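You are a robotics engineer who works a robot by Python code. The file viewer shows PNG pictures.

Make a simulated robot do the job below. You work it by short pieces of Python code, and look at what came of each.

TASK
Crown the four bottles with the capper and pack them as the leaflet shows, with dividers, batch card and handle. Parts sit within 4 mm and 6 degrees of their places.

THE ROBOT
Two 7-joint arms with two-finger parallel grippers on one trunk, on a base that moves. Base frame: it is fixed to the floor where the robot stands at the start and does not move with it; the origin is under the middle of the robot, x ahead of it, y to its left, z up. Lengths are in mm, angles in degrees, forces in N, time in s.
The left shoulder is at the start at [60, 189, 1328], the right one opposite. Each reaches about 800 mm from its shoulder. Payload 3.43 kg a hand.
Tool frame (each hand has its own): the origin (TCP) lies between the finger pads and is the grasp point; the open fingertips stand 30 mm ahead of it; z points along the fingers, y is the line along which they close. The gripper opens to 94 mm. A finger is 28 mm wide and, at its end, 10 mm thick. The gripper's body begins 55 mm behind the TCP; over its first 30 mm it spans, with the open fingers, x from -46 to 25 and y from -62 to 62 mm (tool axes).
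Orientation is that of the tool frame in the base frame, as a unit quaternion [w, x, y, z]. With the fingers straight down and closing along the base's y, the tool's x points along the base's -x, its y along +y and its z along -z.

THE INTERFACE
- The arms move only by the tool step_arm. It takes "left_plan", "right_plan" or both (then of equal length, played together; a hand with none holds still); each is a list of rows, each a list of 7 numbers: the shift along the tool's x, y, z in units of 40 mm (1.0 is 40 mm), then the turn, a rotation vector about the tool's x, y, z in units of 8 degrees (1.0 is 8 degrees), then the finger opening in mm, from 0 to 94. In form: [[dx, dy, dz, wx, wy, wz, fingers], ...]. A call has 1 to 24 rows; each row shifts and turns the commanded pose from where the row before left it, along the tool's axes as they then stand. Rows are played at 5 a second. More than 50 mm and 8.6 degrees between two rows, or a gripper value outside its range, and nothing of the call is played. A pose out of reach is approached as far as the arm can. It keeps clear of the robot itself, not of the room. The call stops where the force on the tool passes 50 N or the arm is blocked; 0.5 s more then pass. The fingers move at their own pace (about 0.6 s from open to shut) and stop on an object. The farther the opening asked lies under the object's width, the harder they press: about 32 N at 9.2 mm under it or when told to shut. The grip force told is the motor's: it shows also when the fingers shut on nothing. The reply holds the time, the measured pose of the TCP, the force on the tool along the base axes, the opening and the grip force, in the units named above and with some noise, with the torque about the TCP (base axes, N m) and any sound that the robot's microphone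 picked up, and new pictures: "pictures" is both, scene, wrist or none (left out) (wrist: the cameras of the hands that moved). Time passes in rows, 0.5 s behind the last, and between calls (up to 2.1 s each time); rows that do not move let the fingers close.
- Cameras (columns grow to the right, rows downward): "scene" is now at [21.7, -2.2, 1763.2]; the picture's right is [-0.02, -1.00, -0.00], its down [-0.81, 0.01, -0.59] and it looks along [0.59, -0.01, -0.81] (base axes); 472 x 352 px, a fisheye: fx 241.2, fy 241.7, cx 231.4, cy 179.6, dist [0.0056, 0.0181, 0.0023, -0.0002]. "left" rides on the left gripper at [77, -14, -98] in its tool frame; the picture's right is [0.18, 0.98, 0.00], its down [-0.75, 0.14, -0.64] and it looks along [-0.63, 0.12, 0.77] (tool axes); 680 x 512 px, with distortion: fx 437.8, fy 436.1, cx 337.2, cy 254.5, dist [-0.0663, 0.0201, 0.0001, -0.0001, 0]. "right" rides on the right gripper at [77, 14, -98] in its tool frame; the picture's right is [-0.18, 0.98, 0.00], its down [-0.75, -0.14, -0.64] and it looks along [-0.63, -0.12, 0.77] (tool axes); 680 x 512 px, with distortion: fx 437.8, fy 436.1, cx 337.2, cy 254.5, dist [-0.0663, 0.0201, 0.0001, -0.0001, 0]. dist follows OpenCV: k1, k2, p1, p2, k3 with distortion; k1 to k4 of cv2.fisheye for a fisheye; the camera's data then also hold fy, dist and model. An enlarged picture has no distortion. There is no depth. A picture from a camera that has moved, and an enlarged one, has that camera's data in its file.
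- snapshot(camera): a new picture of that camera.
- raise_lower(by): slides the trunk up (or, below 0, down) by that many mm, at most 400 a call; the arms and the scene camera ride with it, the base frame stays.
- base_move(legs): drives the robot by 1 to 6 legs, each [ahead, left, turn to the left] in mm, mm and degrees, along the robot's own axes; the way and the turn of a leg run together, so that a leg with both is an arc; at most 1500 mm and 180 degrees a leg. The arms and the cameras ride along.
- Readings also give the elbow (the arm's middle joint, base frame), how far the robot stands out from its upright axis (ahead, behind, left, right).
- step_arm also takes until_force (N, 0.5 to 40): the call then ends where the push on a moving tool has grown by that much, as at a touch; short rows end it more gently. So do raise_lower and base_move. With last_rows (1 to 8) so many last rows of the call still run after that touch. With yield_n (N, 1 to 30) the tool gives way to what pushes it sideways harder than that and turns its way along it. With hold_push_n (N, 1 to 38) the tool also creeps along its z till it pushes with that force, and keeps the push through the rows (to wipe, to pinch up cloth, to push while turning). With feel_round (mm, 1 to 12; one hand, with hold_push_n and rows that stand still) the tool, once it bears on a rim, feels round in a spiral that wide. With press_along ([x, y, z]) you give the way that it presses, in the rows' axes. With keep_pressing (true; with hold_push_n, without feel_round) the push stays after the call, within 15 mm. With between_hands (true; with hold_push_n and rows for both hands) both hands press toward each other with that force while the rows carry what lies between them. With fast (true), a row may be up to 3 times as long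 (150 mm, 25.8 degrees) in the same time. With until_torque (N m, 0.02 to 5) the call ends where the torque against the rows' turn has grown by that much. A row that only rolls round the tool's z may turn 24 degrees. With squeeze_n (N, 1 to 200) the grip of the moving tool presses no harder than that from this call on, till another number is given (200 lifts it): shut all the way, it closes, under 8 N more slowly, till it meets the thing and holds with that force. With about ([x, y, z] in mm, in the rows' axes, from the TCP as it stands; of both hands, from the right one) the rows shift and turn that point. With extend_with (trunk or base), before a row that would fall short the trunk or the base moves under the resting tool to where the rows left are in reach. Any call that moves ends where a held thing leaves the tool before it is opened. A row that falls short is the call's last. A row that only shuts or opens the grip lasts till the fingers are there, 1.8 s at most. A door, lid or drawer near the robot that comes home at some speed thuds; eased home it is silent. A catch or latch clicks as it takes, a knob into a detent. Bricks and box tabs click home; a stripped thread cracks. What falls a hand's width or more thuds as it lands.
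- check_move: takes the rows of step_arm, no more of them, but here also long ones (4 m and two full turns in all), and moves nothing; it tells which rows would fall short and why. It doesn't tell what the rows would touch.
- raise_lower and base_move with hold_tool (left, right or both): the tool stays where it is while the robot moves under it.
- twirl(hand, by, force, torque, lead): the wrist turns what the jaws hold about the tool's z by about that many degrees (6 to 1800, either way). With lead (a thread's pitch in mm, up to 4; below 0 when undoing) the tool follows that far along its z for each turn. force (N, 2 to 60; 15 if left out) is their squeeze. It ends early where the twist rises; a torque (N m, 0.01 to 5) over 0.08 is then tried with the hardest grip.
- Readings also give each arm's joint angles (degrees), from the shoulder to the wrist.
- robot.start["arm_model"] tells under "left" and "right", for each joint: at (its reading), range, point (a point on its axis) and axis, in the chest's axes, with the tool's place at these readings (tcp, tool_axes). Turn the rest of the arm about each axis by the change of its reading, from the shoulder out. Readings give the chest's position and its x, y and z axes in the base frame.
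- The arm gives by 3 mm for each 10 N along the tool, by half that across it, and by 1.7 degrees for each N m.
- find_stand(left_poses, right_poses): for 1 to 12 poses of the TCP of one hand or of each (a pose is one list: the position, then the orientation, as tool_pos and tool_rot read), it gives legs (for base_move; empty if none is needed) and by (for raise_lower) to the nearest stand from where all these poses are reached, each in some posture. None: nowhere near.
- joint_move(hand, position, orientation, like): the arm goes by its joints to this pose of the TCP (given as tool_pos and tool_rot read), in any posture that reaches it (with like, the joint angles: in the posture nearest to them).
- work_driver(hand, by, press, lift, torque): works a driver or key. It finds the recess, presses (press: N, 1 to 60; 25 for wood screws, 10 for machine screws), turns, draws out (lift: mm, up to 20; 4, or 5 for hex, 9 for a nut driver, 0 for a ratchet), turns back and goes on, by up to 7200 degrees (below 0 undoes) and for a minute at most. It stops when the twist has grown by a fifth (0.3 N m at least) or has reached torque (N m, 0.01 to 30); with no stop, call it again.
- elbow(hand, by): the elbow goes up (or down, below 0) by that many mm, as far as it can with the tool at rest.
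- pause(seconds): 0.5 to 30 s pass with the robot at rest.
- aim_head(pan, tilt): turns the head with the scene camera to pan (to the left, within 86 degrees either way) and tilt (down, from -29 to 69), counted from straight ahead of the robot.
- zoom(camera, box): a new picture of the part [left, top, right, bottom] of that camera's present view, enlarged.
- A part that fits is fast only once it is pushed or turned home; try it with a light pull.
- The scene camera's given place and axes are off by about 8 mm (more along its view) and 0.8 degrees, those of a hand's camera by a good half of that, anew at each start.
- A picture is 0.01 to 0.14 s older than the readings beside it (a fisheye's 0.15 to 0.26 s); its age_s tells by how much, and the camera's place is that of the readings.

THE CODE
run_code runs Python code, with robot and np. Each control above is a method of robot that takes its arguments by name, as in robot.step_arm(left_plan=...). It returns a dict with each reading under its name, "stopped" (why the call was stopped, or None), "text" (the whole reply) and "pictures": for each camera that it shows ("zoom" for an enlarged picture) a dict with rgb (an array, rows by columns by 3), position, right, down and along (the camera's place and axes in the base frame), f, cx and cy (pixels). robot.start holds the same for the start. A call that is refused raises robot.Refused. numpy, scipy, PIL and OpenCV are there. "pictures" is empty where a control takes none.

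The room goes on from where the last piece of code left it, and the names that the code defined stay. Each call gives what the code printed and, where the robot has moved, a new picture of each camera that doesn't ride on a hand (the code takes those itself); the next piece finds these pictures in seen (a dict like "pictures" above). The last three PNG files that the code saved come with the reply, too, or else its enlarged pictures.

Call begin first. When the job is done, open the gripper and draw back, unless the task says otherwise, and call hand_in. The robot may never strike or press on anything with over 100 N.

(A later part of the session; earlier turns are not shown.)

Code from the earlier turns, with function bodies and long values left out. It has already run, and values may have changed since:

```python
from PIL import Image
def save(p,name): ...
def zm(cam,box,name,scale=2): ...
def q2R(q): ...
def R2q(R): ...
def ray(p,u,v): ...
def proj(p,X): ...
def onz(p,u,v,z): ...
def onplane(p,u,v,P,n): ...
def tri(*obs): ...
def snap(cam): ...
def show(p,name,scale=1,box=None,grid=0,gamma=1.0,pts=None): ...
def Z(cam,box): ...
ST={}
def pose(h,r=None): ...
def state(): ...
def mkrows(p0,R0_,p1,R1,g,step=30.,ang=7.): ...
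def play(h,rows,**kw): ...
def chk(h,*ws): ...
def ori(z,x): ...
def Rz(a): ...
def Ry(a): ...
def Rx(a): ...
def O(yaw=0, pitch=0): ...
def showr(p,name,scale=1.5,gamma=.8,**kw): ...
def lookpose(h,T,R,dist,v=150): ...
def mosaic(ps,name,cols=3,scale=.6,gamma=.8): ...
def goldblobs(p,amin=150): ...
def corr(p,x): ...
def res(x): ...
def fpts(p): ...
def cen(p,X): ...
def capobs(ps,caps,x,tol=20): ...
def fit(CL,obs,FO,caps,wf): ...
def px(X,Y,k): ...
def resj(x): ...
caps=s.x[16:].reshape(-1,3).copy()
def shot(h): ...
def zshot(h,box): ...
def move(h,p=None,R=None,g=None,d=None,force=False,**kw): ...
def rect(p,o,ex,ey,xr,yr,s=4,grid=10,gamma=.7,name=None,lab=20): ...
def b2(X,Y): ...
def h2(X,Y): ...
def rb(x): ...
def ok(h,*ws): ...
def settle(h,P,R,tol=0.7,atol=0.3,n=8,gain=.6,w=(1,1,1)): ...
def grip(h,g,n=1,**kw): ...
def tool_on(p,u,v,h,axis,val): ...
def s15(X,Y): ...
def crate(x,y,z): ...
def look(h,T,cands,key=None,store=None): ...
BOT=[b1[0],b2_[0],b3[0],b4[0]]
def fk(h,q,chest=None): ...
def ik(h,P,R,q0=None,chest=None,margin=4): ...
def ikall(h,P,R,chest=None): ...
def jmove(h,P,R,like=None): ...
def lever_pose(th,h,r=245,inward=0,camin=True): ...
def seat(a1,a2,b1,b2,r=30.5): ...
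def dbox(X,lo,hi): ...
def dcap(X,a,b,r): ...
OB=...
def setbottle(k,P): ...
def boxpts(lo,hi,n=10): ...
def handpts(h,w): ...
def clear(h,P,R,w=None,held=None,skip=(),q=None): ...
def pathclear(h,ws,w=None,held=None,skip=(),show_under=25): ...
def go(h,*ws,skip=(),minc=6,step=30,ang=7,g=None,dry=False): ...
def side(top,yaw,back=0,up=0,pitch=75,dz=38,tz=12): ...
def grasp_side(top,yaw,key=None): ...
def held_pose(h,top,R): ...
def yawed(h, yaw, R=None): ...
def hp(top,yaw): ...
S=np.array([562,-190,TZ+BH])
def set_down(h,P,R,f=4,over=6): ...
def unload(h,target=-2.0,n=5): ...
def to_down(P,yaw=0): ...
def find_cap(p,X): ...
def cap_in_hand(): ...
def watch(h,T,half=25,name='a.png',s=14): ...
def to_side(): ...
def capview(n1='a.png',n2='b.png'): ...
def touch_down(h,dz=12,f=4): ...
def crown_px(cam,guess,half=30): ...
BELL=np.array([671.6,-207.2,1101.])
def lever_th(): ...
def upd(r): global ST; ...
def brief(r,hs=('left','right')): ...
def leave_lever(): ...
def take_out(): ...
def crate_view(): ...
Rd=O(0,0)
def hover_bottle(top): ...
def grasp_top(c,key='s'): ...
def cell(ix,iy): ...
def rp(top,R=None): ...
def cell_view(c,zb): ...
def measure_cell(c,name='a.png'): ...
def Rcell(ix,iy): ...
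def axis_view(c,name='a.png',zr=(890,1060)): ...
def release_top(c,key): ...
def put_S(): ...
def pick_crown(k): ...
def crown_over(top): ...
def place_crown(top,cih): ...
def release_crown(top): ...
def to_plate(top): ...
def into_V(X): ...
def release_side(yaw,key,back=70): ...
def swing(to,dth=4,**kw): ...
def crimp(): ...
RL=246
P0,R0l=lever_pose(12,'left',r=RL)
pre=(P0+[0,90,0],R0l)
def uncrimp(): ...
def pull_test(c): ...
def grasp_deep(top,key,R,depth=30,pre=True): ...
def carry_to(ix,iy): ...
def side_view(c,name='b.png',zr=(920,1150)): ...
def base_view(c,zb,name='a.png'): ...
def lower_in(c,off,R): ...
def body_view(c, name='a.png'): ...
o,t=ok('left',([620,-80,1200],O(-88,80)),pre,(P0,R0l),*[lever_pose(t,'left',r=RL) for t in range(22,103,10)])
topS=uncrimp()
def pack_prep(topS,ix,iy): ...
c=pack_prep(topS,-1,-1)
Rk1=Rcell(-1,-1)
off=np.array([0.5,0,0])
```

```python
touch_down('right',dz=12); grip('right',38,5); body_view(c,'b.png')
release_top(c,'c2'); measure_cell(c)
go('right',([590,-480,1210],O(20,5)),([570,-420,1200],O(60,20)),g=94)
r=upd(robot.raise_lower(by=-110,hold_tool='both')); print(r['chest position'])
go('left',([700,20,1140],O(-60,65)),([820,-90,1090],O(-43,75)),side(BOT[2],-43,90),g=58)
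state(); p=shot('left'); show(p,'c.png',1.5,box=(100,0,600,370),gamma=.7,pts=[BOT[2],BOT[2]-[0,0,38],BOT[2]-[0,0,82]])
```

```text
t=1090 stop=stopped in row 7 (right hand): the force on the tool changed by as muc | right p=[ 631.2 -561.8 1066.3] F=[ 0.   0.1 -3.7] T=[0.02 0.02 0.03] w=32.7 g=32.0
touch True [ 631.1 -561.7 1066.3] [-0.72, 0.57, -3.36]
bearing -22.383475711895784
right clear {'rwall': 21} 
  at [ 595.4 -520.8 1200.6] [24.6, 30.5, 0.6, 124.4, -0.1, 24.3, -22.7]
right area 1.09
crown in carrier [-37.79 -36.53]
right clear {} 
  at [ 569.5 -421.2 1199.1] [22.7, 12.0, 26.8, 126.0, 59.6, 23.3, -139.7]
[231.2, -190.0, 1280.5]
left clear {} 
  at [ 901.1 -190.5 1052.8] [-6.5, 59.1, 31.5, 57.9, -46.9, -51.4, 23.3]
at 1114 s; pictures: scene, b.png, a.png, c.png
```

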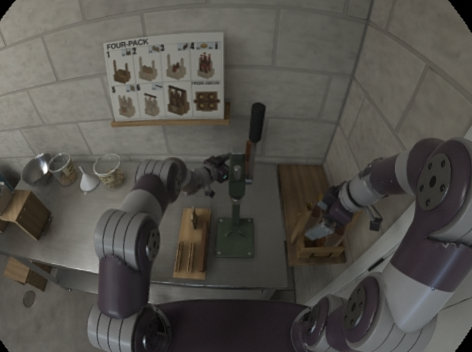

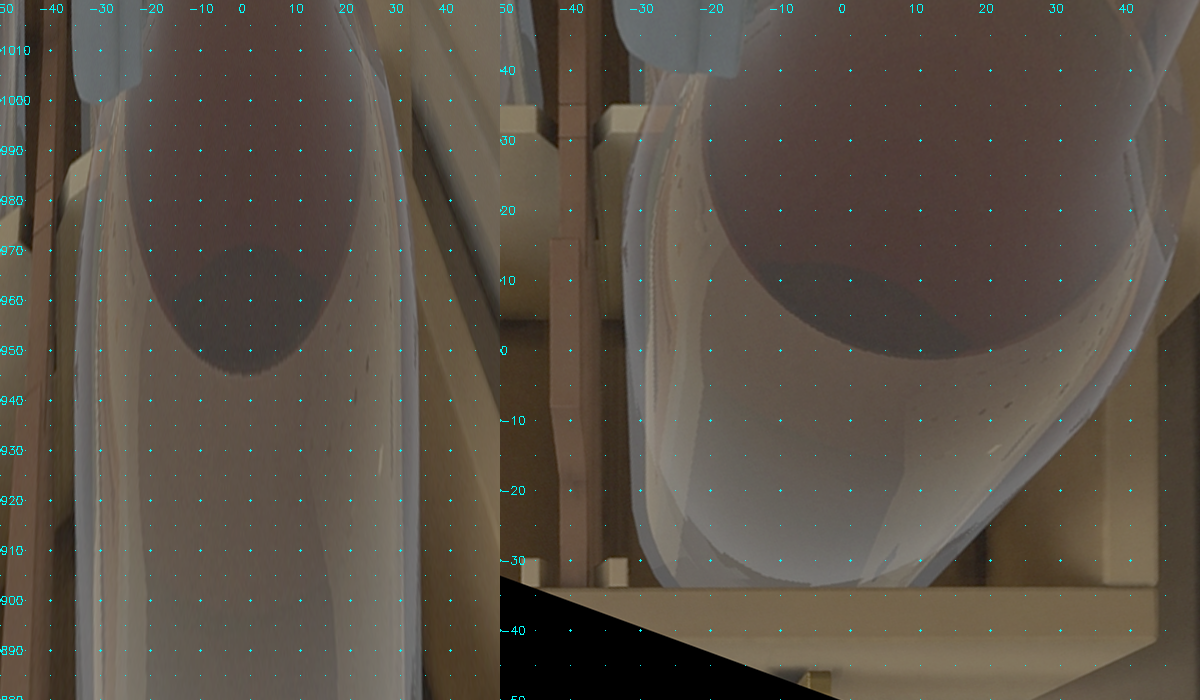

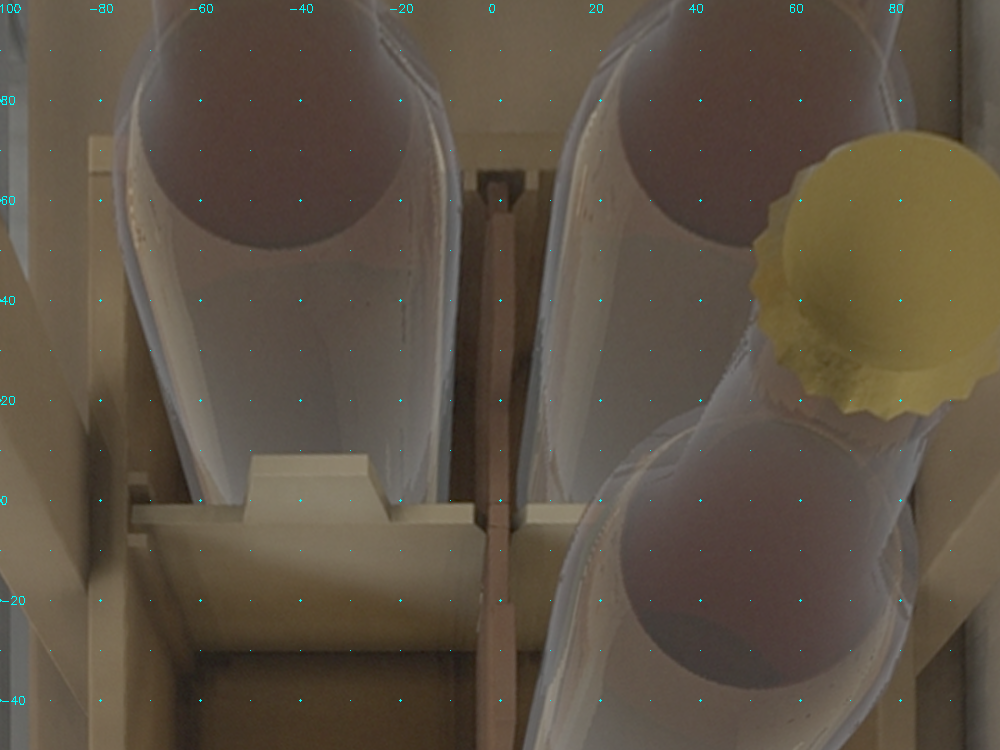

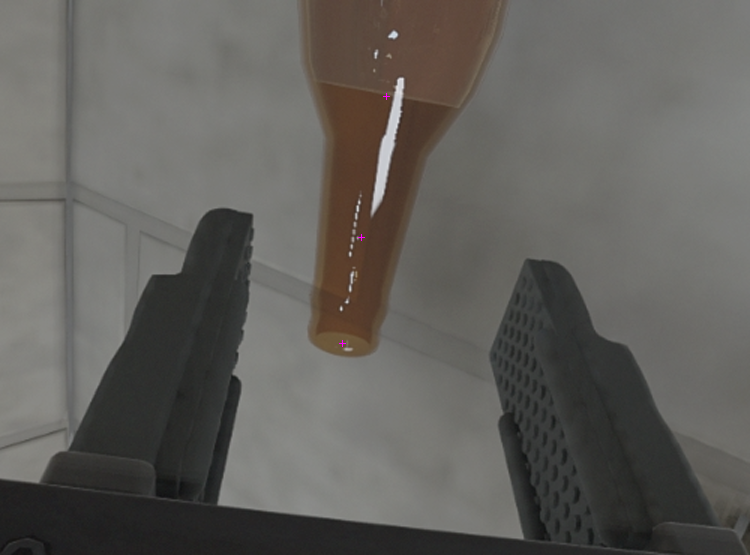

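```python
print(state())
```

```text
{'stopped': None, 'text': 'time: 1114.5\nleft_tool_pos: [901.4, -190.9, 1052.6]\nleft_tool_rot: [0.569, 0.289, 0.737, -0.224]\nleft_force: [-0.9, -0.7, -0.5]\nleft_mean force: [-0.26, -0.06, -0.03]\nleft_torque: [-0.01, 0.02, -0.02]\nleft_gripper_width: 58.3\nleft_grasp_force: 0.0\nleft_joint angles: [-6.5, 59.2, 31.4, 57.8, -47.0, -51.3, 23.4]\nleft_elbow: [582.8, -35.5, 1322.2]\nright_tool_pos: [569.4, -421.1, 1199.7]\nright_tool_rot: [0.151, -0.491, 0.854, 0.087]\nright_force: [-0.1, 0.7, 0.2]\nright_mean force: [0.08, -0.15, -0.35]\nright_torque: [0.01, 0.02, -0.03]\nright_gripper_width: 93.6\nright_grasp_force: 0.1\nright_joint angles: [22.7, -3.3, 17.8, 125.9, 31.2, 41.3, -106.6]\nright_elbow: [348.1, -405.4, 1578.6]\ntrunk travel left (down, up): [-846.0, 144.0]\nrobot x, y, heading: [228.7, -195.1, -0.1]\nstands out: [722.0, 249.0, 262.0, 350.0]\nchest position: [232.0, -189.6, 1274.8]\nchest axes: [[1.0, -0.0038, -0.0017], [0.0038, 1.0, 0.0005], [0.0017, -0.0005, 1.0]]\nhead pan, tilt: [0.1, 49.9]\nstops so far: 3, the hardest at 67 N', 'time': 1114.5, 'left_tool_pos': [901.4, -190.9, 1052.6], 'left_tool_rot': [0.569, 0.289, 0.737, -0.224], 'left_force': [-0.9, -0.7, -0.5], 'left_mean force': [-0.26, -0.06, -0.03], 'left_torque': [-0.01, 0.02, -0.02], 'left_gripper_width': 58.3, 'left_grasp_force': 0.0, 'left_joint angles': [-6.5, 59.2, 31.4, 57.8, -47.0, -51.3, 23.4], 'left_elbow': [582.8, -35.5, 1322.2], 'right_tool_pos': [569.4, -421.1, 1199.7], 'right_tool_rot': [0.151, -0.491, 0.854, 0.087], 'right_force': [-0.1, 0.7, 0.2], 'right_mean force': [0.08, -0.15, -0.35], 'right_torque': [0.01, 0.02, -0.03], 'right_gripper_width': 93.6, 'right_grasp_force': 0.1, 'right_joint angles': [22.7, -3.3, 17.8, 125.9, 31.2, 41.3, -106.6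], 'right_elbow': [348.1, -405.4, 1578.6], 'trunk travel left (down, up)': [-846.0, 144.0], 'robot x, y, heading': [228.7, -195.1, -0.1], 'stands out': [722.0, 249.0, 262.0, 350.0], 'chest position': [232.0, -189.6, 1274.8], 'chest axes': [[1.0, -0.0038, -0.0017], [0.0038, 1.0, 0.0005], [0.0017, -0.0005, 1.0]], 'head pan, tilt': [0.1, 49.9], 'stops so far': '3, the hardest at 67 N', 'pictures': {}}
at 1114 s; pictures: scene
```

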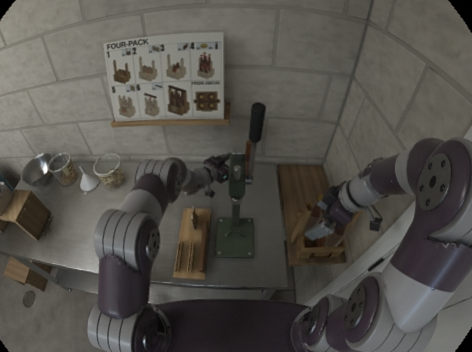

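```python
grasp_side(BOT[2],-43,2)
move('left',d=[0,0,20],step=5)
p=shot('left'); show(p,'a.png',1.2,gamma=.7)
```

```text
left clear {} 
  at [ 967.2 -252.3 1054.2] [-12.0, 80.4, 12.1, 37.9, -55.4, -36.9, 40.2]
settled left 0 err [ 0.8  -0.25  0.57] [ 0.18 -0.04 -0.05]
t=1118 stop= | left p=[ 966.1 -251.9 1053.9] F=[ 0.12 -0.19  0.22] T=[ 0.02 -0.08 -0.01] w=31.1 g=32.3
top in tool [-36.54   0.29   2.36]
t=1119 stop= | left p=[ 967.1 -250.2 1073.1] F=[ 0.  -1.1 -5.9] T=[0.03 0.03 0.  ] w=31.1 g=31.1
at 1119 s; pictures: scene, a.png
```

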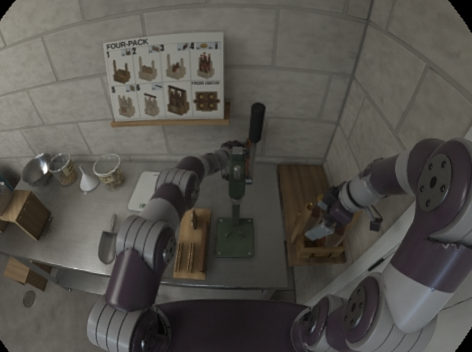

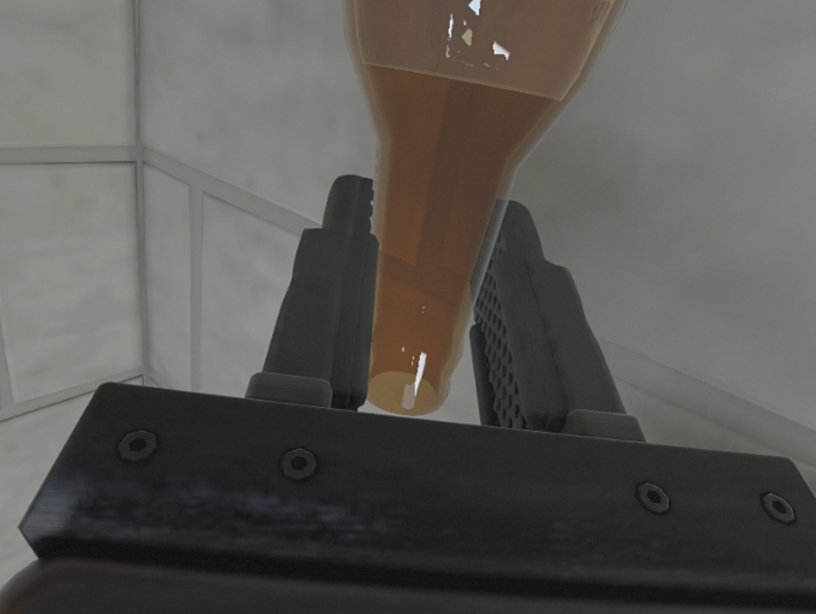

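```python
ws=[hp([880,-170,1112],-48),hp([845,-125,1195],-60),hp([720,-95,1195],-85),hp([570,-140,1195],-88),hp(np.r_[S[:2],1088.5]+[0,0,107],-88),hp(np.r_[S[:2],1088.5]+[0,0,8],-88)]
print(S)
go('left',*ws,step=15,ang=4,skip=('table',),dry=True)
print({k:v for k,v in OB.items()})
```

```text
[ 562. -190. 1088.]
left clear {'plate': 17} 
{'table': ('b', [505, -385, 800], [1100, 1500, 859]), 'shelf': ('b', [565, -640, 820], [1100, -400, 860]), 'rwall': ('b', [-500, -900, 0], [1200, -640, 2500]), 'bwall': ('b', [1085, -900, 0], [1400, 1500, 2500]), 'leaflet': ('b', [955, -185, 1183], [1100, 330, 1600]), 'column': ('b', [731, -226, 859], [763, -193, 1260]), 'head': ('b', [653, -228, 1163], [779, -186, 1223]), 'ram': ('c', [672, -207, 1150], [672, -207, 1260], 9), 'bell': ('b', [653, -226, 1132], [691, -188, 1157]), 'plate': ('b', [602, -272, 859], [770, -138, 872]), 'crate': ('b', [589, -611, 859], [745, -441, 965]), 'postL': ('b', [654, -445, 859], [687, -423, 1112]), 'postR': ('b', [649, -627, 859], [682, -605, 1112]), 'rack': ('b', [515, -105, 859], [820, 15, 884]), 'handle': ('b', [530, -103, 859], [755, -72, 910]), 'card': ('b', [712, -50, 859], [786, -44, 940]), 'scale': ('b', [775, 60, 859], [990, 240, 880]), 'lever': ('c', [692, -243, 1190], [635, -243, 1460], 13), 'bbc0': ('c', [np.float64(699.8593389343703), np.float64(-563.6843737482066), 898], [np.float64(699.8593389343703), np.float64(-563.6843737482066), 998], 31), 'bnc0': ('c', [np.float64(699.8593389343703), np.float64(-563.6843737482066), 998], [np.float64(699.8593389343703), np.float64(-563.6843737482066), 1088], 16), 'bracket': ('c', [985, -125, 1180], [1095, -128, 1090], 8), 'bbc1': ('c', [np.float64(702.4023411167702), np.float64(-487.0265421854738), 898], [np.float64(702.4023411167702), np.float64(-487.0265421854738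), 998], 31), 'bnc1': ('c', [np.float64(702.4023411167702), np.float64(-487.0265421854738), 998], [np.float64(702.4023411167702), np.float64(-487.0265421854738), 1088], 16), 'bbc2': ('c', [np.float64(630.1976588832297), np.float64(-561.3734578145263), 898], [np.float64(630.1976588832297), np.float64(-561.3734578145263), 998], 31), 'bnc2': ('c', [np.float64(630.1976588832297), np.float64(-561.3734578145263), 998], [np.float64(630.1976588832297), np.float64(-561.3734578145263), 1088], 16)}
at 1119 s; pictures: scene
```

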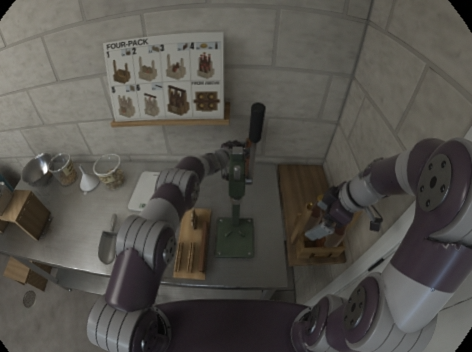

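```python
go('left',*ws,step=15,ang=4,skip=('table',))
topS=put_S()
```

```text
left clear {'plate': 17} 
  at [ 564.6 -180.2 1062.5] [4.4, 32.0, 53.0, 97.9, -91.5, -74.9, -3.4]
t=1135 stop=stopped in row 7 (left hand): the force on the tool changed by as much | left p=[ 565.3 -181.2 1055.3] F=[ 0.2 -0.3 -4.9] T=[ 0.11 -0.04  0.  ] w=31.2 g=31.5
touch True [ 564.8 -180.7 1055.4] [-0.32, -0.16, -5.26]
top [ 565.53 -192.69 1090.27]
at 1140 s; pictures: scene, a.png
```

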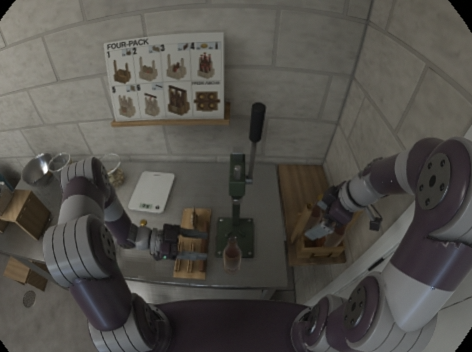

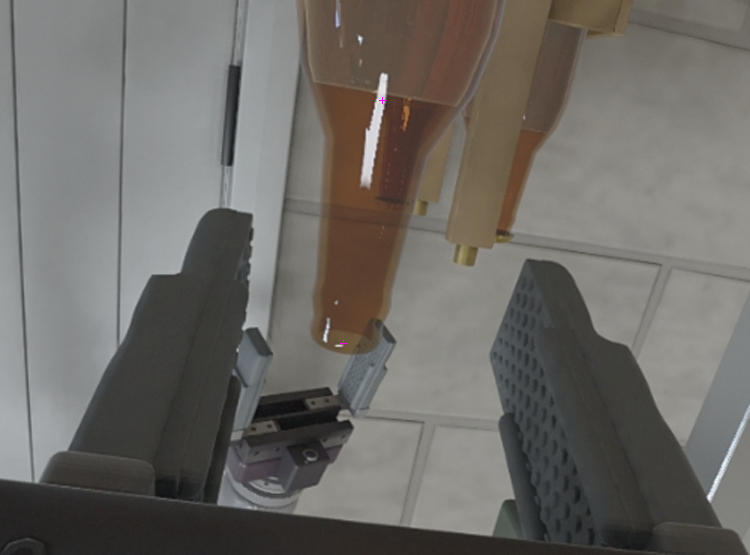

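```python
r=upd(robot.raise_lower(by=100,hold_tool='both')); print(r['stopped'],r['chest position'],r['trunk travel left (down, up)']); brief(r)
print(caps)
```

```text
>> right hand out of reach, approached as far as the arm can: row 1
None [233.1, -188.7, 1351.7] [-923.0, 67.0]
t=1143 stop= | left p=[ 561.5  -89.  1053.1] F=[ 0.1 -0.6  0.2] T=[-0.01  0.01 -0.01] w=58.0 g=0.1 | right p=[ 569.9 -419.6 1198.3] F=[ 0.  -0.2 -0.3] T=[ 0.   -0.01  0.  ] w=93.6 g=0.1
[[588.24 115.1  862.11]
 [699.7  119.54 861.45]
 [727.36  57.16 861.82]
 [743.94 173.7  861.58]]
at 1143 s; pictures: scene
```

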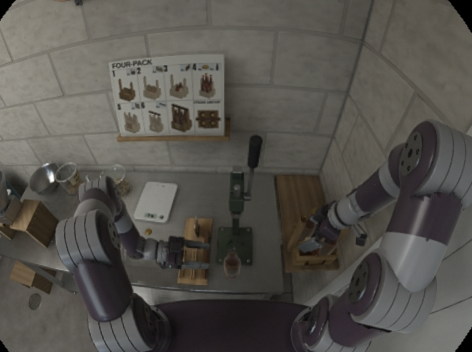

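```python
r=upd(robot.raise_lower(by=33)); print(r['stopped'],r['chest position']); brief(r)
pick_crown(3)
```

```text
None [232.0, -188.9, 1383.3]
t=1144 stop= | left p=[ 561.8  -89.2 1086. ] F=[ 0.   0.3 -0.5] T=[-0.03  0.01  0.04] w=58.0 g=0.1 | right p=[ 569.6 -420.4 1230.6] F=[-0.1 -1.2  0. ] T=[ 0.01  0.01 -0.01] w=93.6 g=0.0
left clear {} 
  at [ 636.6   80.1 1180.4] [36.6, 13.1, 53.3, 112.9, -56.6, -54.4, 0.9]
left None [ 619.2  115.1 1130.7] [19.7, 27.4, 31.7, 102.2, 0.2, 18.6, -19.8]
left clear {} 
  at [742.4 173.8 940. ] [21.4, 81.2, 16.4, 50.2, 0.2, 32.3, -21.0]
[743.23 172.8  861.58] 0.9858947722900604
settled left 1 err [ 0.67 -0.    1.7 ] [0.23 0.   0.  ]
t=1157 stop=stopped in row 9 (left hand): the force on the tool changed by as much | left p=[743.1 174.1 889.4] F=[ 0.2  0.1 -0.6] T=[ 0.    0.02 -0.04] w=46.1 g=0.3
t=1157 stop= | left p=[743.1 174.1 889.4] F=[-0.23 -0.19  0.58] T=[ 0.   -0.02  0.02] w=46.1 g=0.6
t=1160 stop= | left p=[743.3 174.6 889.4] F=[-0.02  0.01  0.37] T=[0.04 0.   0.  ] w=31.2 g=15.5
t=1161 stop= | left p=[743.  174.2 930.6] F=[ 0.57 -0.13 -0.17] T=[-0.02  0.02  0.02] w=31.2 g=15.3
at 1161 s; pictures: scene
```

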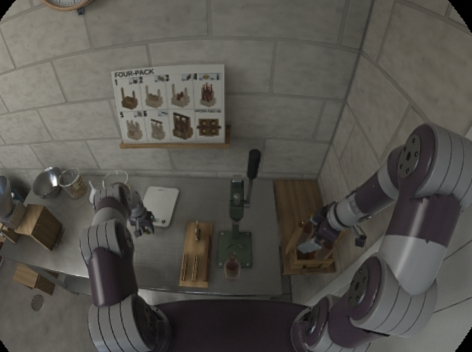

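```python
crown_over(topS+[0,3,0])
```

```text
left clear {} 
  at [ 565.3 -186.2 1171. ] [-33.6, 18.1, 32.7, 106.5, 0.6, 22.9, -11.6]
at 1169 s; pictures: scene, a.png
```

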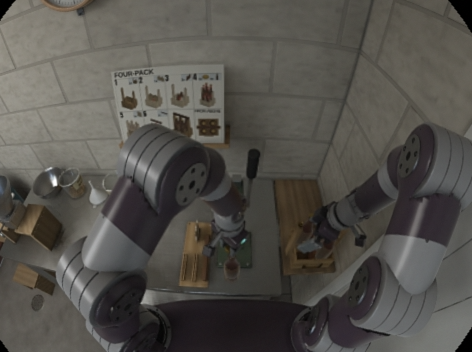

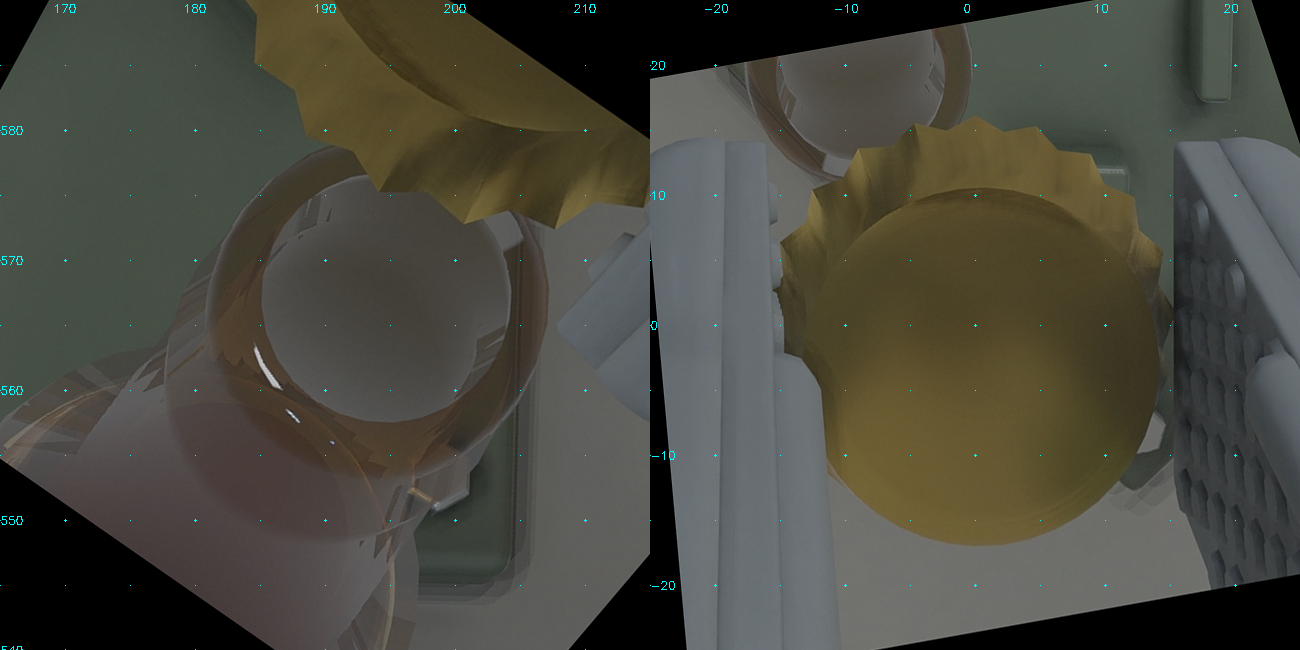

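```python
topS=np.array([567.1,-194.7,1088.5]); setbottle('s',topS); d=place_crown(topS,(-3.2,0.5)); print(pose('left')[0])
```

```text
right clear {} 
  at [ 551.3 -329.1 1158.7] [14.4, 14.5, 46.0, 111.0, 64.9, 37.9, -166.6]
settled left 3 err [ 0.46 -0.35  0.8 ] [ 0.11 -0.04  0.08]
t=1176 stop=stopped in row 9 (left hand): the force on the tool changed by as much | left p=[ 564.  -192.6 1115.6] F=[0.1 0.1 0.3] T=[ 0.03 -0.04 -0.03] w=31.2 g=15.4
[-0.44  0.05 -7.9 ] [0.03, 0.07, 0.0]
[ 563.9 -192.6 1115.6]
at 1177 s; pictures: scene, a.png
```

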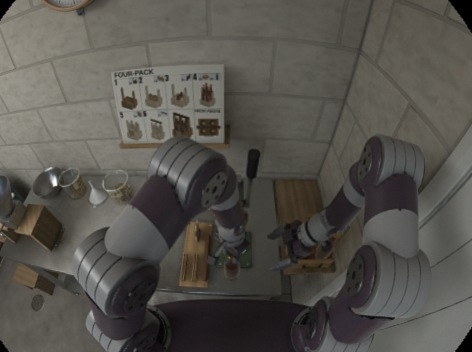

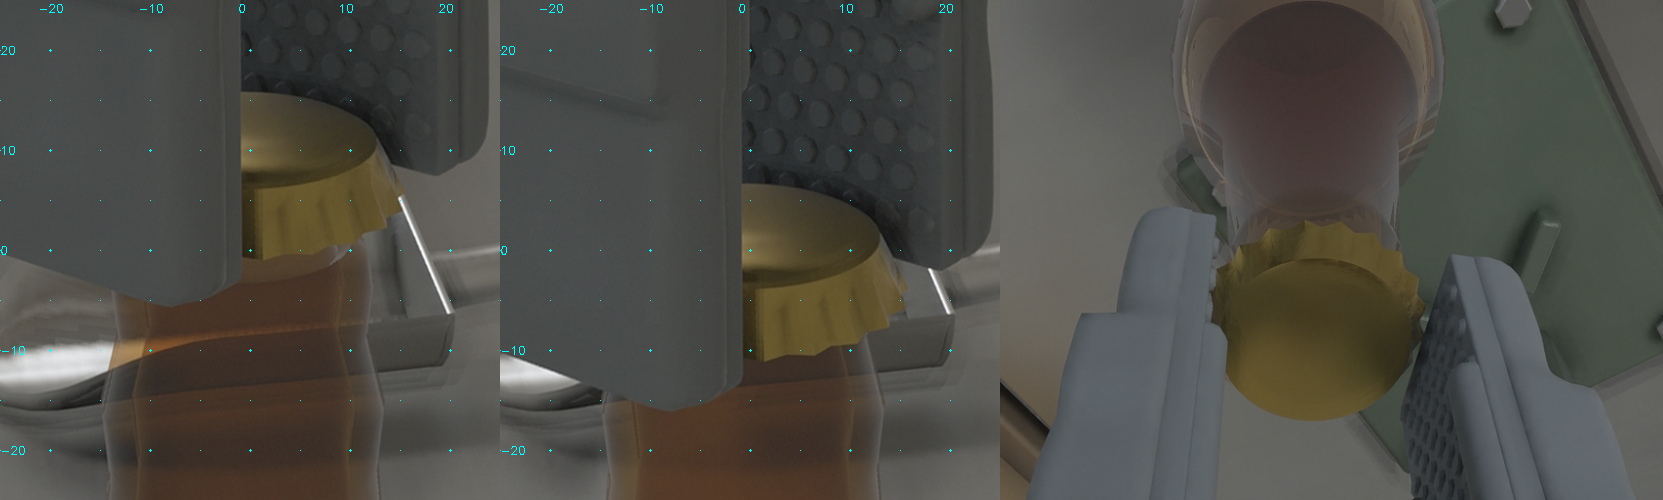

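```python
touch_down('left',dz=6,f=3)
a=watch('right',topS,name=None,s=10); print(pose('right')[0])
Image.fromarray(a).save('a.png')
```

```text
t=1178 stop=stopped in row 2 (left hand): the force on the tool changed by as much | left p=[ 564.  -192.5 1115.6] F=[ 0.8  1.2 -0.2] T=[-0.02  0.01  0.  ] w=31.2 g=15.7
touch True [ 564.  -192.5 1115.6] [-0.15, 0.11, -0.11]
[ 551.3 -329.4 1158.7]
at 1178 s; pictures: scene, a.png
```

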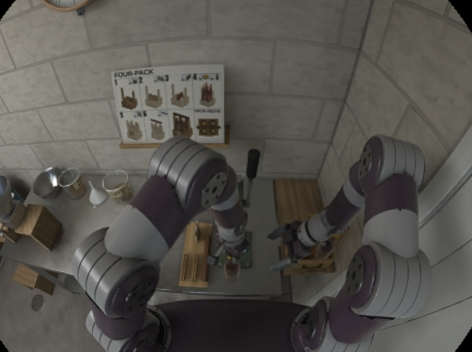

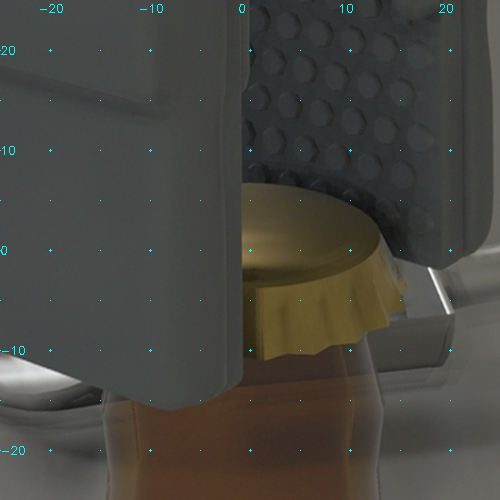

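```python
Image.fromarray(release_crown(topS)).save('a.png')
```

```text
at 1182 s; pictures: scene, a.png
```

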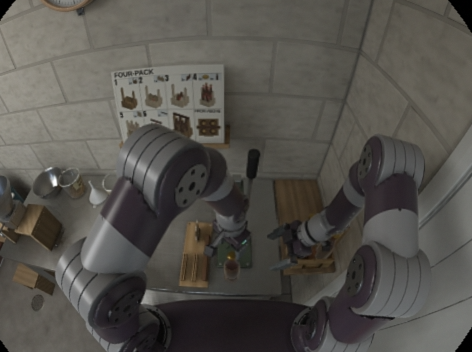

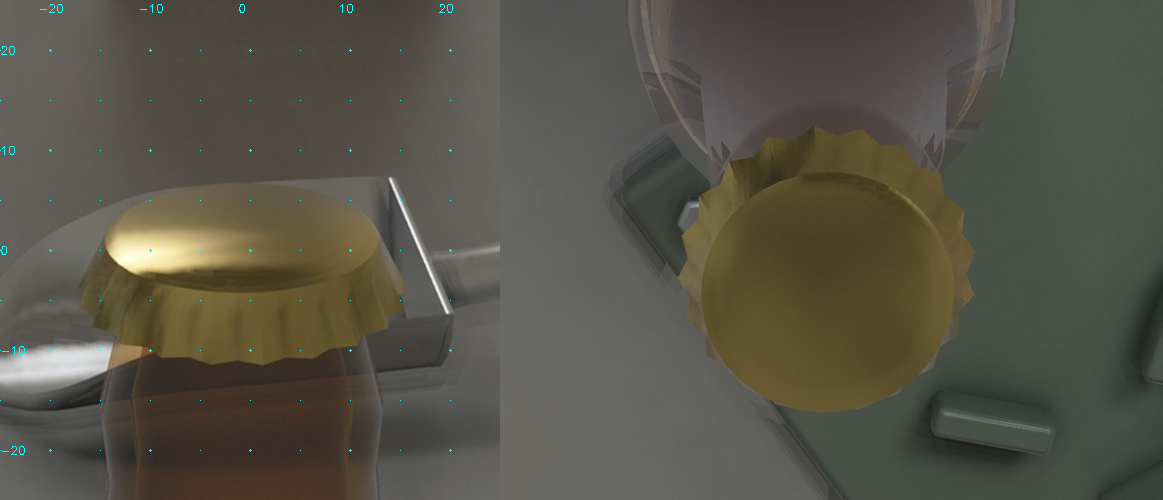

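```python
X=to_plate(topS)
```

```text
left clear {} 
  at [ 620.8  108.8 1168.2] [19.0, 17.5, 34.0, 106.1, 1.8, 17.4, -5.9]
left None [ 700.2  101.3 1199.2] [17.2, 23.1, 48.4, 113.3, -6.8, -69.6, -0.4]
left clear {} 
  at [ 560.4 -103.7 1050.9] [20.2, 62.0, 46.2, 79.6, -105.7, -72.8, -8.0]
right clear {} 
  at [ 587.5 -389.2 1175.5] [22.0, 10.3, 44.3, 110.4, 64.3, 33.7, -152.5]
left clear {} 
  at [ 568.1 -183.1 1055.6] [3.9, 60.5, 47.9, 80.7, -89.2, -75.0, -9.4]
settled left 1 err [ 0.1   0.32 -0.11] [-0.12  0.04 -0.09]
t=1199 stop= | left p=[ 566.7 -182.2 1053.5] F=[-0.31  0.09 -0.06] T=[ 0.06 -0.06 -0.01] w=31.4 g=32.3
top in tool [-37.05  -0.07   2.95]
left clear {'bell': 18} 
  at [ 657.1 -195.8 1071.7] [0.8, 63.9, 37.6, 71.7, -90.4, -74.8, 6.7]
t=1206 stop=stopped in row 6 (left hand): the force on the tool changed by as much | left p=[ 657.5 -197.  1065.7] F=[ 0.1 -1.  -4.7] T=[ 0.04 -0.04 -0.01] w=31.4 g=31.9
touch True [ 657.5 -197.1 1065.7] [-0.1, -0.05, -5.22]
right area 0.92
scene area 1.05
(array([ 657.17, -206.67, 1096.3 ]), [0.8, 0.8]) [ 657.41 -209.78 1100.87]
at 1209 s; pictures: scene, a.png
```

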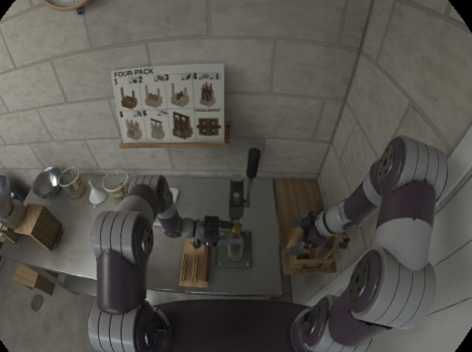

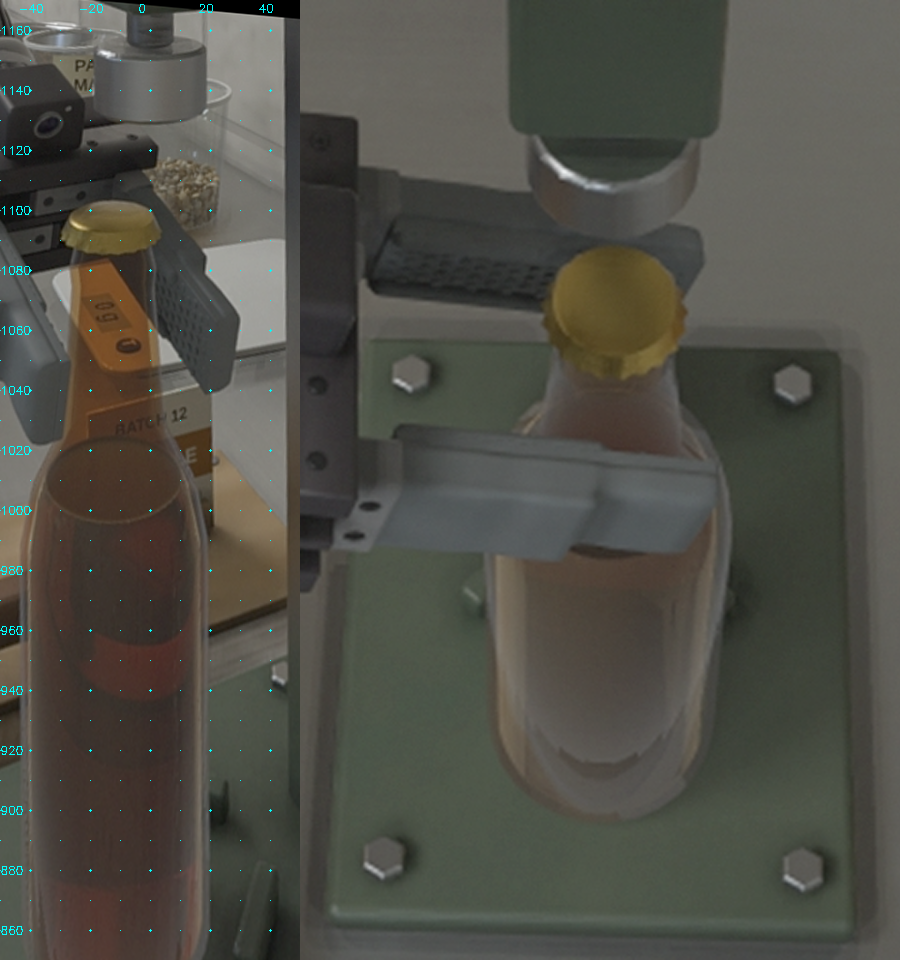

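```python
into_V(X)
```

```text
left clear {} 
  at [ 656.6 -195.4 1065.9] [1.0, 65.4, 37.3, 70.5, -90.6, -75.3, 6.9]
settled left 0 err [-0.17  0.19 -0.21] [-0.23 -0.11  0.12]
t=1211 stop= | left p=[ 656.2 -194.2 1066. ] F=[-0.42  0.29 -0.01] T=[ 0.   -0.08  0.  ] w=31.3 g=31.3
top in tool [-37.15   0.51   3.72]
settled left 7 err [ 0.3  -0.47  0.8 ] [-0.11 -0.12 -0.11]
[-0.6   1.23  0.7 ]
t=1219 stop= | left p=[ 669.5 -193.  1068.2] F=[ 0.13 -0.1  -5.6 ] T=[0.04 0.   0.03] w=31.3 g=32.4
t=1220 stop=stopped in row 3 (left hand): the force on the tool changed by as much | left p=[ 670.2 -193.  1065.9] F=[-0.1 -0.1 -5.1] T=[0.04 0.01 0.  ] w=31.3 g=32.8
touch True [ 670.  -193.1 1065.9] [0.28, 0.33, -5.24]
z vs grasp -0.09999999999990905
at 1225 s; pictures: scene, a.png, b.png
```

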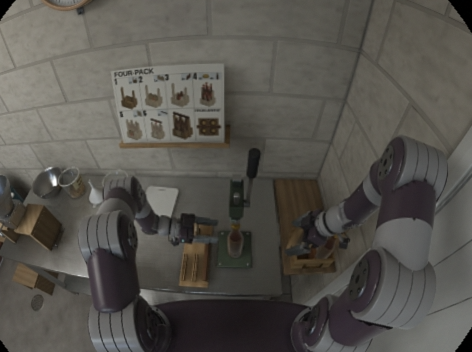

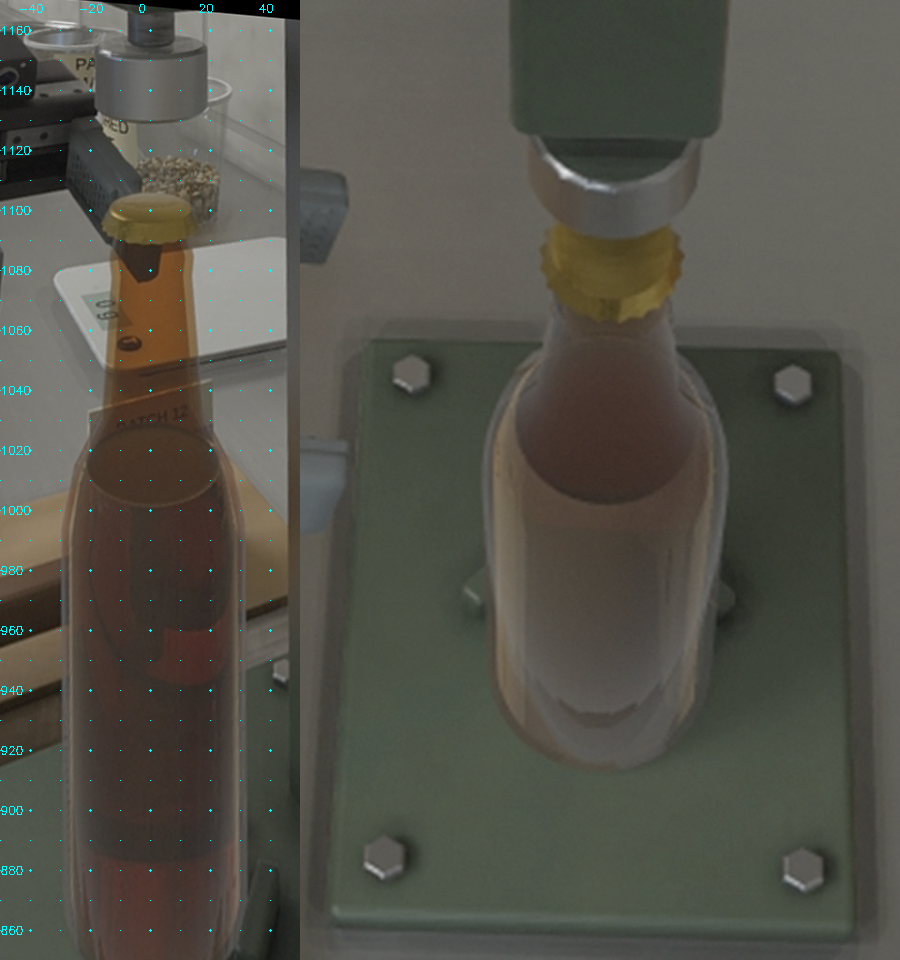

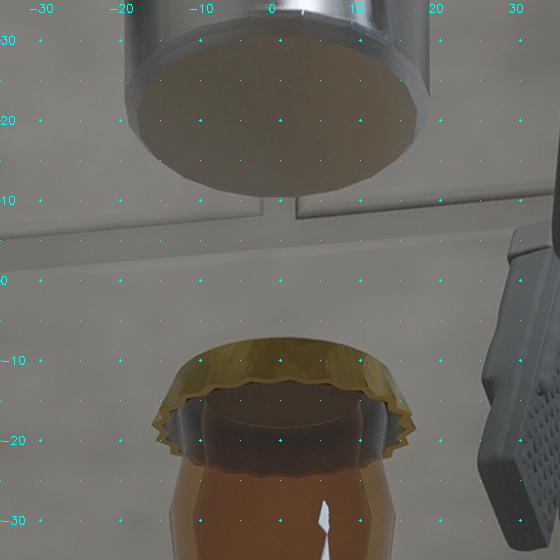

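```python
state(); print(ST['chest position']); assert ST['chest position'][2]>=1378
print(crimp())
```

```text
[231.5, -189.4, 1386.3]
left clear {} 
  at [ 639.5 -151.2 1431. ] [9.2, 14.5, 28.2, 102.0, -98.9, -96.0, 22.4]
left clear {} 
  at [ 642.  -241.2 1430.7] [-5.3, 14.5, 28.4, 102.2, -86.3, -87.9, 22.9]
th 45.0  Ft 1.4 Fr -0.5 Fy -0.4 w 38.6 g 1.0 
th 85.5  Ft 2.8 Fr -0.5 Fy -0.5 w 38.7 g 1.4 
th 92.8  Ft 8.1 Fr -1.1 Fy -2.1 w 39.6 g 3.6 stopped in row 9 (left hand): the force on the tool changed by as much as was asked; the c
th 93.5  Ft 13.7 Fr -3.2 Fy -1.2 w 40.0 g 7.1 
th 93.8  Ft 18.8 Fr -5.6 Fy 0.7 w 41.1 g 9.2 
th 94.6  Ft 26.3 Fr -6.6 Fy 2.7 w 42.6 g 12.9 
th 95.0  Ft 29.3 Fr -7.8 Fy 2.9 w 42.7 g 14.6 
>> heard: snap
th 92.8  Ft 19.0 Fr -2.4 Fy 2.1 w 51.2 g 10.9 stopped in row 2 (left hand): the force on the tool passed its limit at 67 N (the readings
True
at 1256 s; hardest force stop 67 N; pictures: scene, a.png
```

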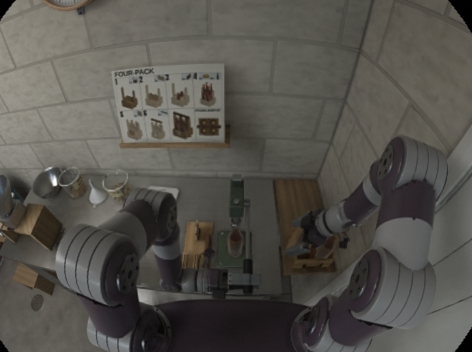

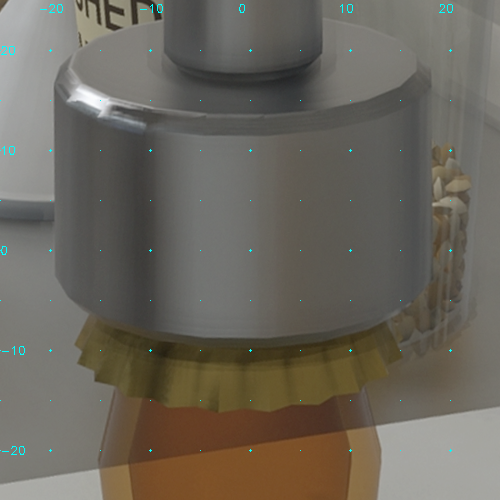

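```python
topS=uncrimp()
```

```text
th 84.8  Ft 2.8 Fr 0.8 Fy 0.7 w 38.2 g 1.1 
th 11.8  Ft 0.3 Fr 0.2 Fy 0.3 w 37.6 g 0.1 
left clear {} 
  at [ 639.  -151.4 1429.3] [9.1, 14.1, 28.9, 102.0, -98.3, -95.8, 22.6]
left clear {} 
  at [ 669.8 -116.3 1063.8] [12.8, 68.3, 34.6, 66.4, -103.1, -77.4, 10.9]
left clear {'column': 11} 
  at [ 670.5 -195.6 1068.6] [0.6, 65.4, 36.5, 68.8, -90.8, -74.4, 9.3]
settled left 3 err [-1.3  -0.28 -0.91] [-0.01  0.28 -0.17]
t=1274 stop= | left p=[ 669.7 -194.9 1065.5] F=[-0.19 -0.25  0.05] T=[ 0.   -0.06 -0.01] w=31.7 g=31.9
top in tool [-37.51   1.34   2.51]
left clear {'bell': 18} 
  at [ 559.6 -179.2 1058.3] [4.8, 59.1, 49.6, 81.7, -89.8, -74.7, -10.3]
t=1280 stop=stopped in row 5 (left hand): the force on the tool changed by as much | left p=[ 560.9 -178.9 1053.4] F=[-0.2  0.5 -5.8] T=[0.06 0.   0.02] w=31.7 g=32.3
touch True [ 560.3 -177.8 1054. ] [0.32, 0.06, -3.96]
top [ 562.54 -190.66 1089.93]
left clear {} 
  at [ 557.2   79.8 1200.5] [41.8, 23.0, 34.3, 103.0, -138.0, -58.5, 18.8]
at 1288 s; pictures: scene
```

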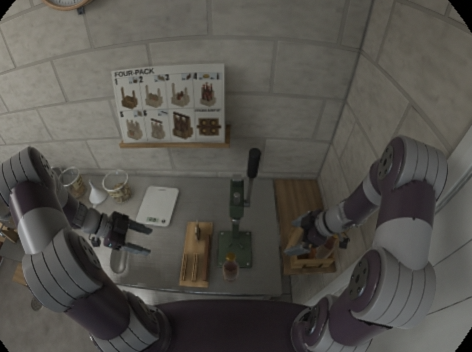

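```python
c=pack_prep(topS,-1,1); print(c)
```

```text
right clear {} 
  at [ 560.5 -418.4 1201. ] [12.5, 18.0, 9.6, 140.7, 59.5, 6.3, -91.8]
right clear {'lever': 25} 
  at [ 561.5 -190.6 1180.9] [-35.0, 38.0, -9.6, 131.5, -0.4, 19.8, 35.2]
right area 1.09
right clear {} 
  at [ 562.8 -185.2 1141.4] [-35.3, 43.8, -6.9, 129.2, -0.3, 13.7, 35.4]
right area 1.1
[ 561.27 -188.04 1086.5 ] [ 561.84 -187.62 1086.5 ] (array([ 559.9 , -187.46, 1090.08]), [0.3, 0.3])
right clear {} 
  at [ 560.3 -185.6 1099.3] [-35.3, 50.0, -4.1, 126.3, 2.3, 7.7, 32.5]
settled right 2 err [-0.34  0.82  0.1 ] [ 0.34  0.   -0.23]
PULL TEST
t=1301 stop= | right p=[ 561.7 -188.  1106.8] F=[ 0.24 -0.42 -5.11] T=[-0.01 -0.03 -0.01] w=30.9 g=32.0
t=1303 stop=stopped in row 7 (right hand): the force on the tool changed by as muc | right p=[ 562.8 -188.2 1102. ] F=[-0.1 -0.3 -0.2] T=[ 0.06 -0.04  0.02] w=30.9 g=31.6
touch True [ 561.4 -188.8 1103. ] [0.4, -0.32, -0.5]
right area 1.08
[ 563.87 -189.25 1086.5 ]
{}
settled right 4 err [ 0.23 -0.15  1.4 ] [ 0.23  0.11 -0.23]
t=1315 stop= | right p=[ 564.2 -189.9 1059.6] F=[-0.25 -0.29  0.24] T=[ 0.16  0.02 -0.01] w=31.5 g=31.6
[  0.21   0.   -28.9 ]
right clear {'bbc1': 9, 'crate': 13, 'bbc2': 13, 'postL': 14, 'bnc1': 23} 
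  at [ 634.6 -486.6 1178.8] [17.3, 38.2, -2.6, 120.6, 0.6, 23.7, -25.2]
settled right 4 err [-0.55 -0.01 -1.1 ] [0.11 0.01 0.01]
t=1329 stop= | right p=[ 632.3 -484.7 1170.1] F=[-0.18 -0.02 -5.19] T=[-0.01 -0.01  0.01] w=31.5 g=32.2
[ 632.74 -484.72    0.  ]
at 1330 s; pictures: scene, a.png
```

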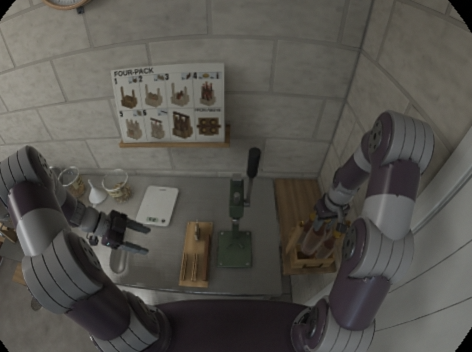

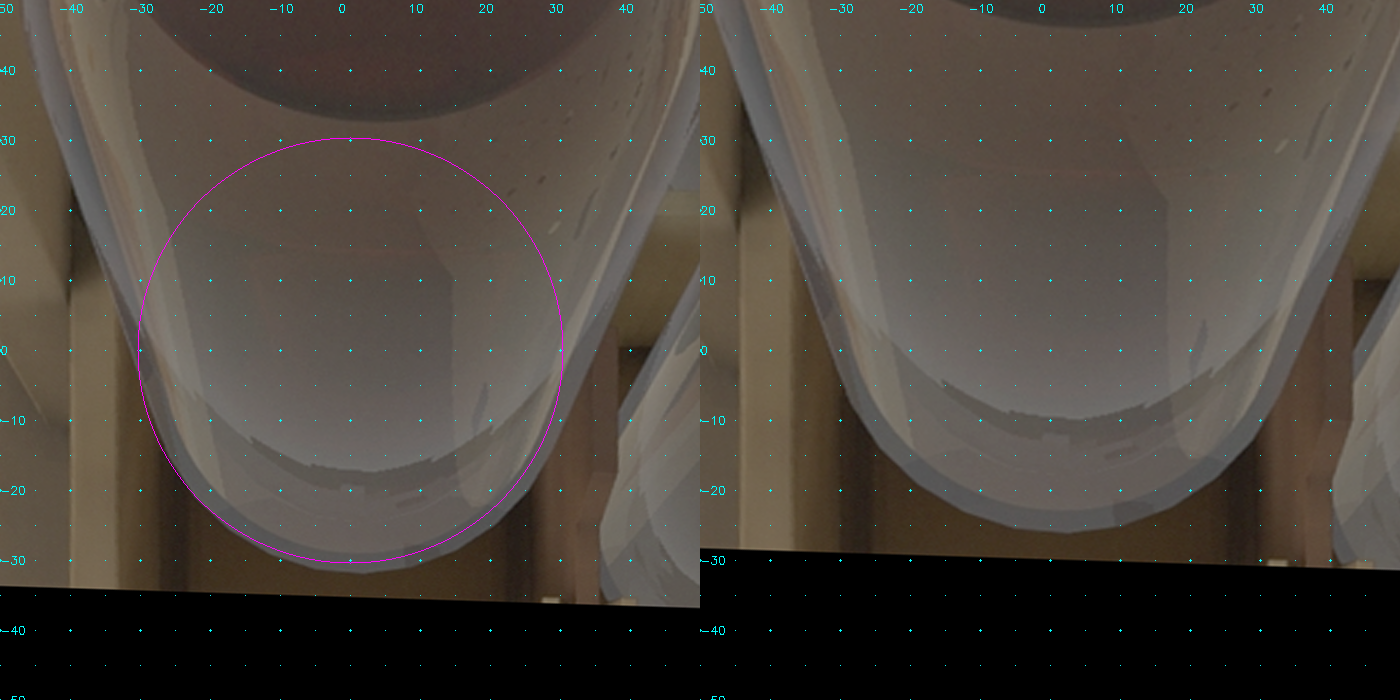

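```python
off=np.array([1.0,0.,0.]); top=lower_in(c,off,Rcell(-1,1)); body_view(c)
```

```text
t=1335 stop= | right p=[ 634.2 -481.9 1075.6] F=[ 0.31  0.02 -5.15] T=[ 0.02 -0.04  0.03] w=31.5 g=31.7
top [ 633.98 -481.75 1104.5 ] [   0.24    2.96 1104.5 ]
bearing -4.548962880621735
at 1336 s; pictures: scene, a.png
```

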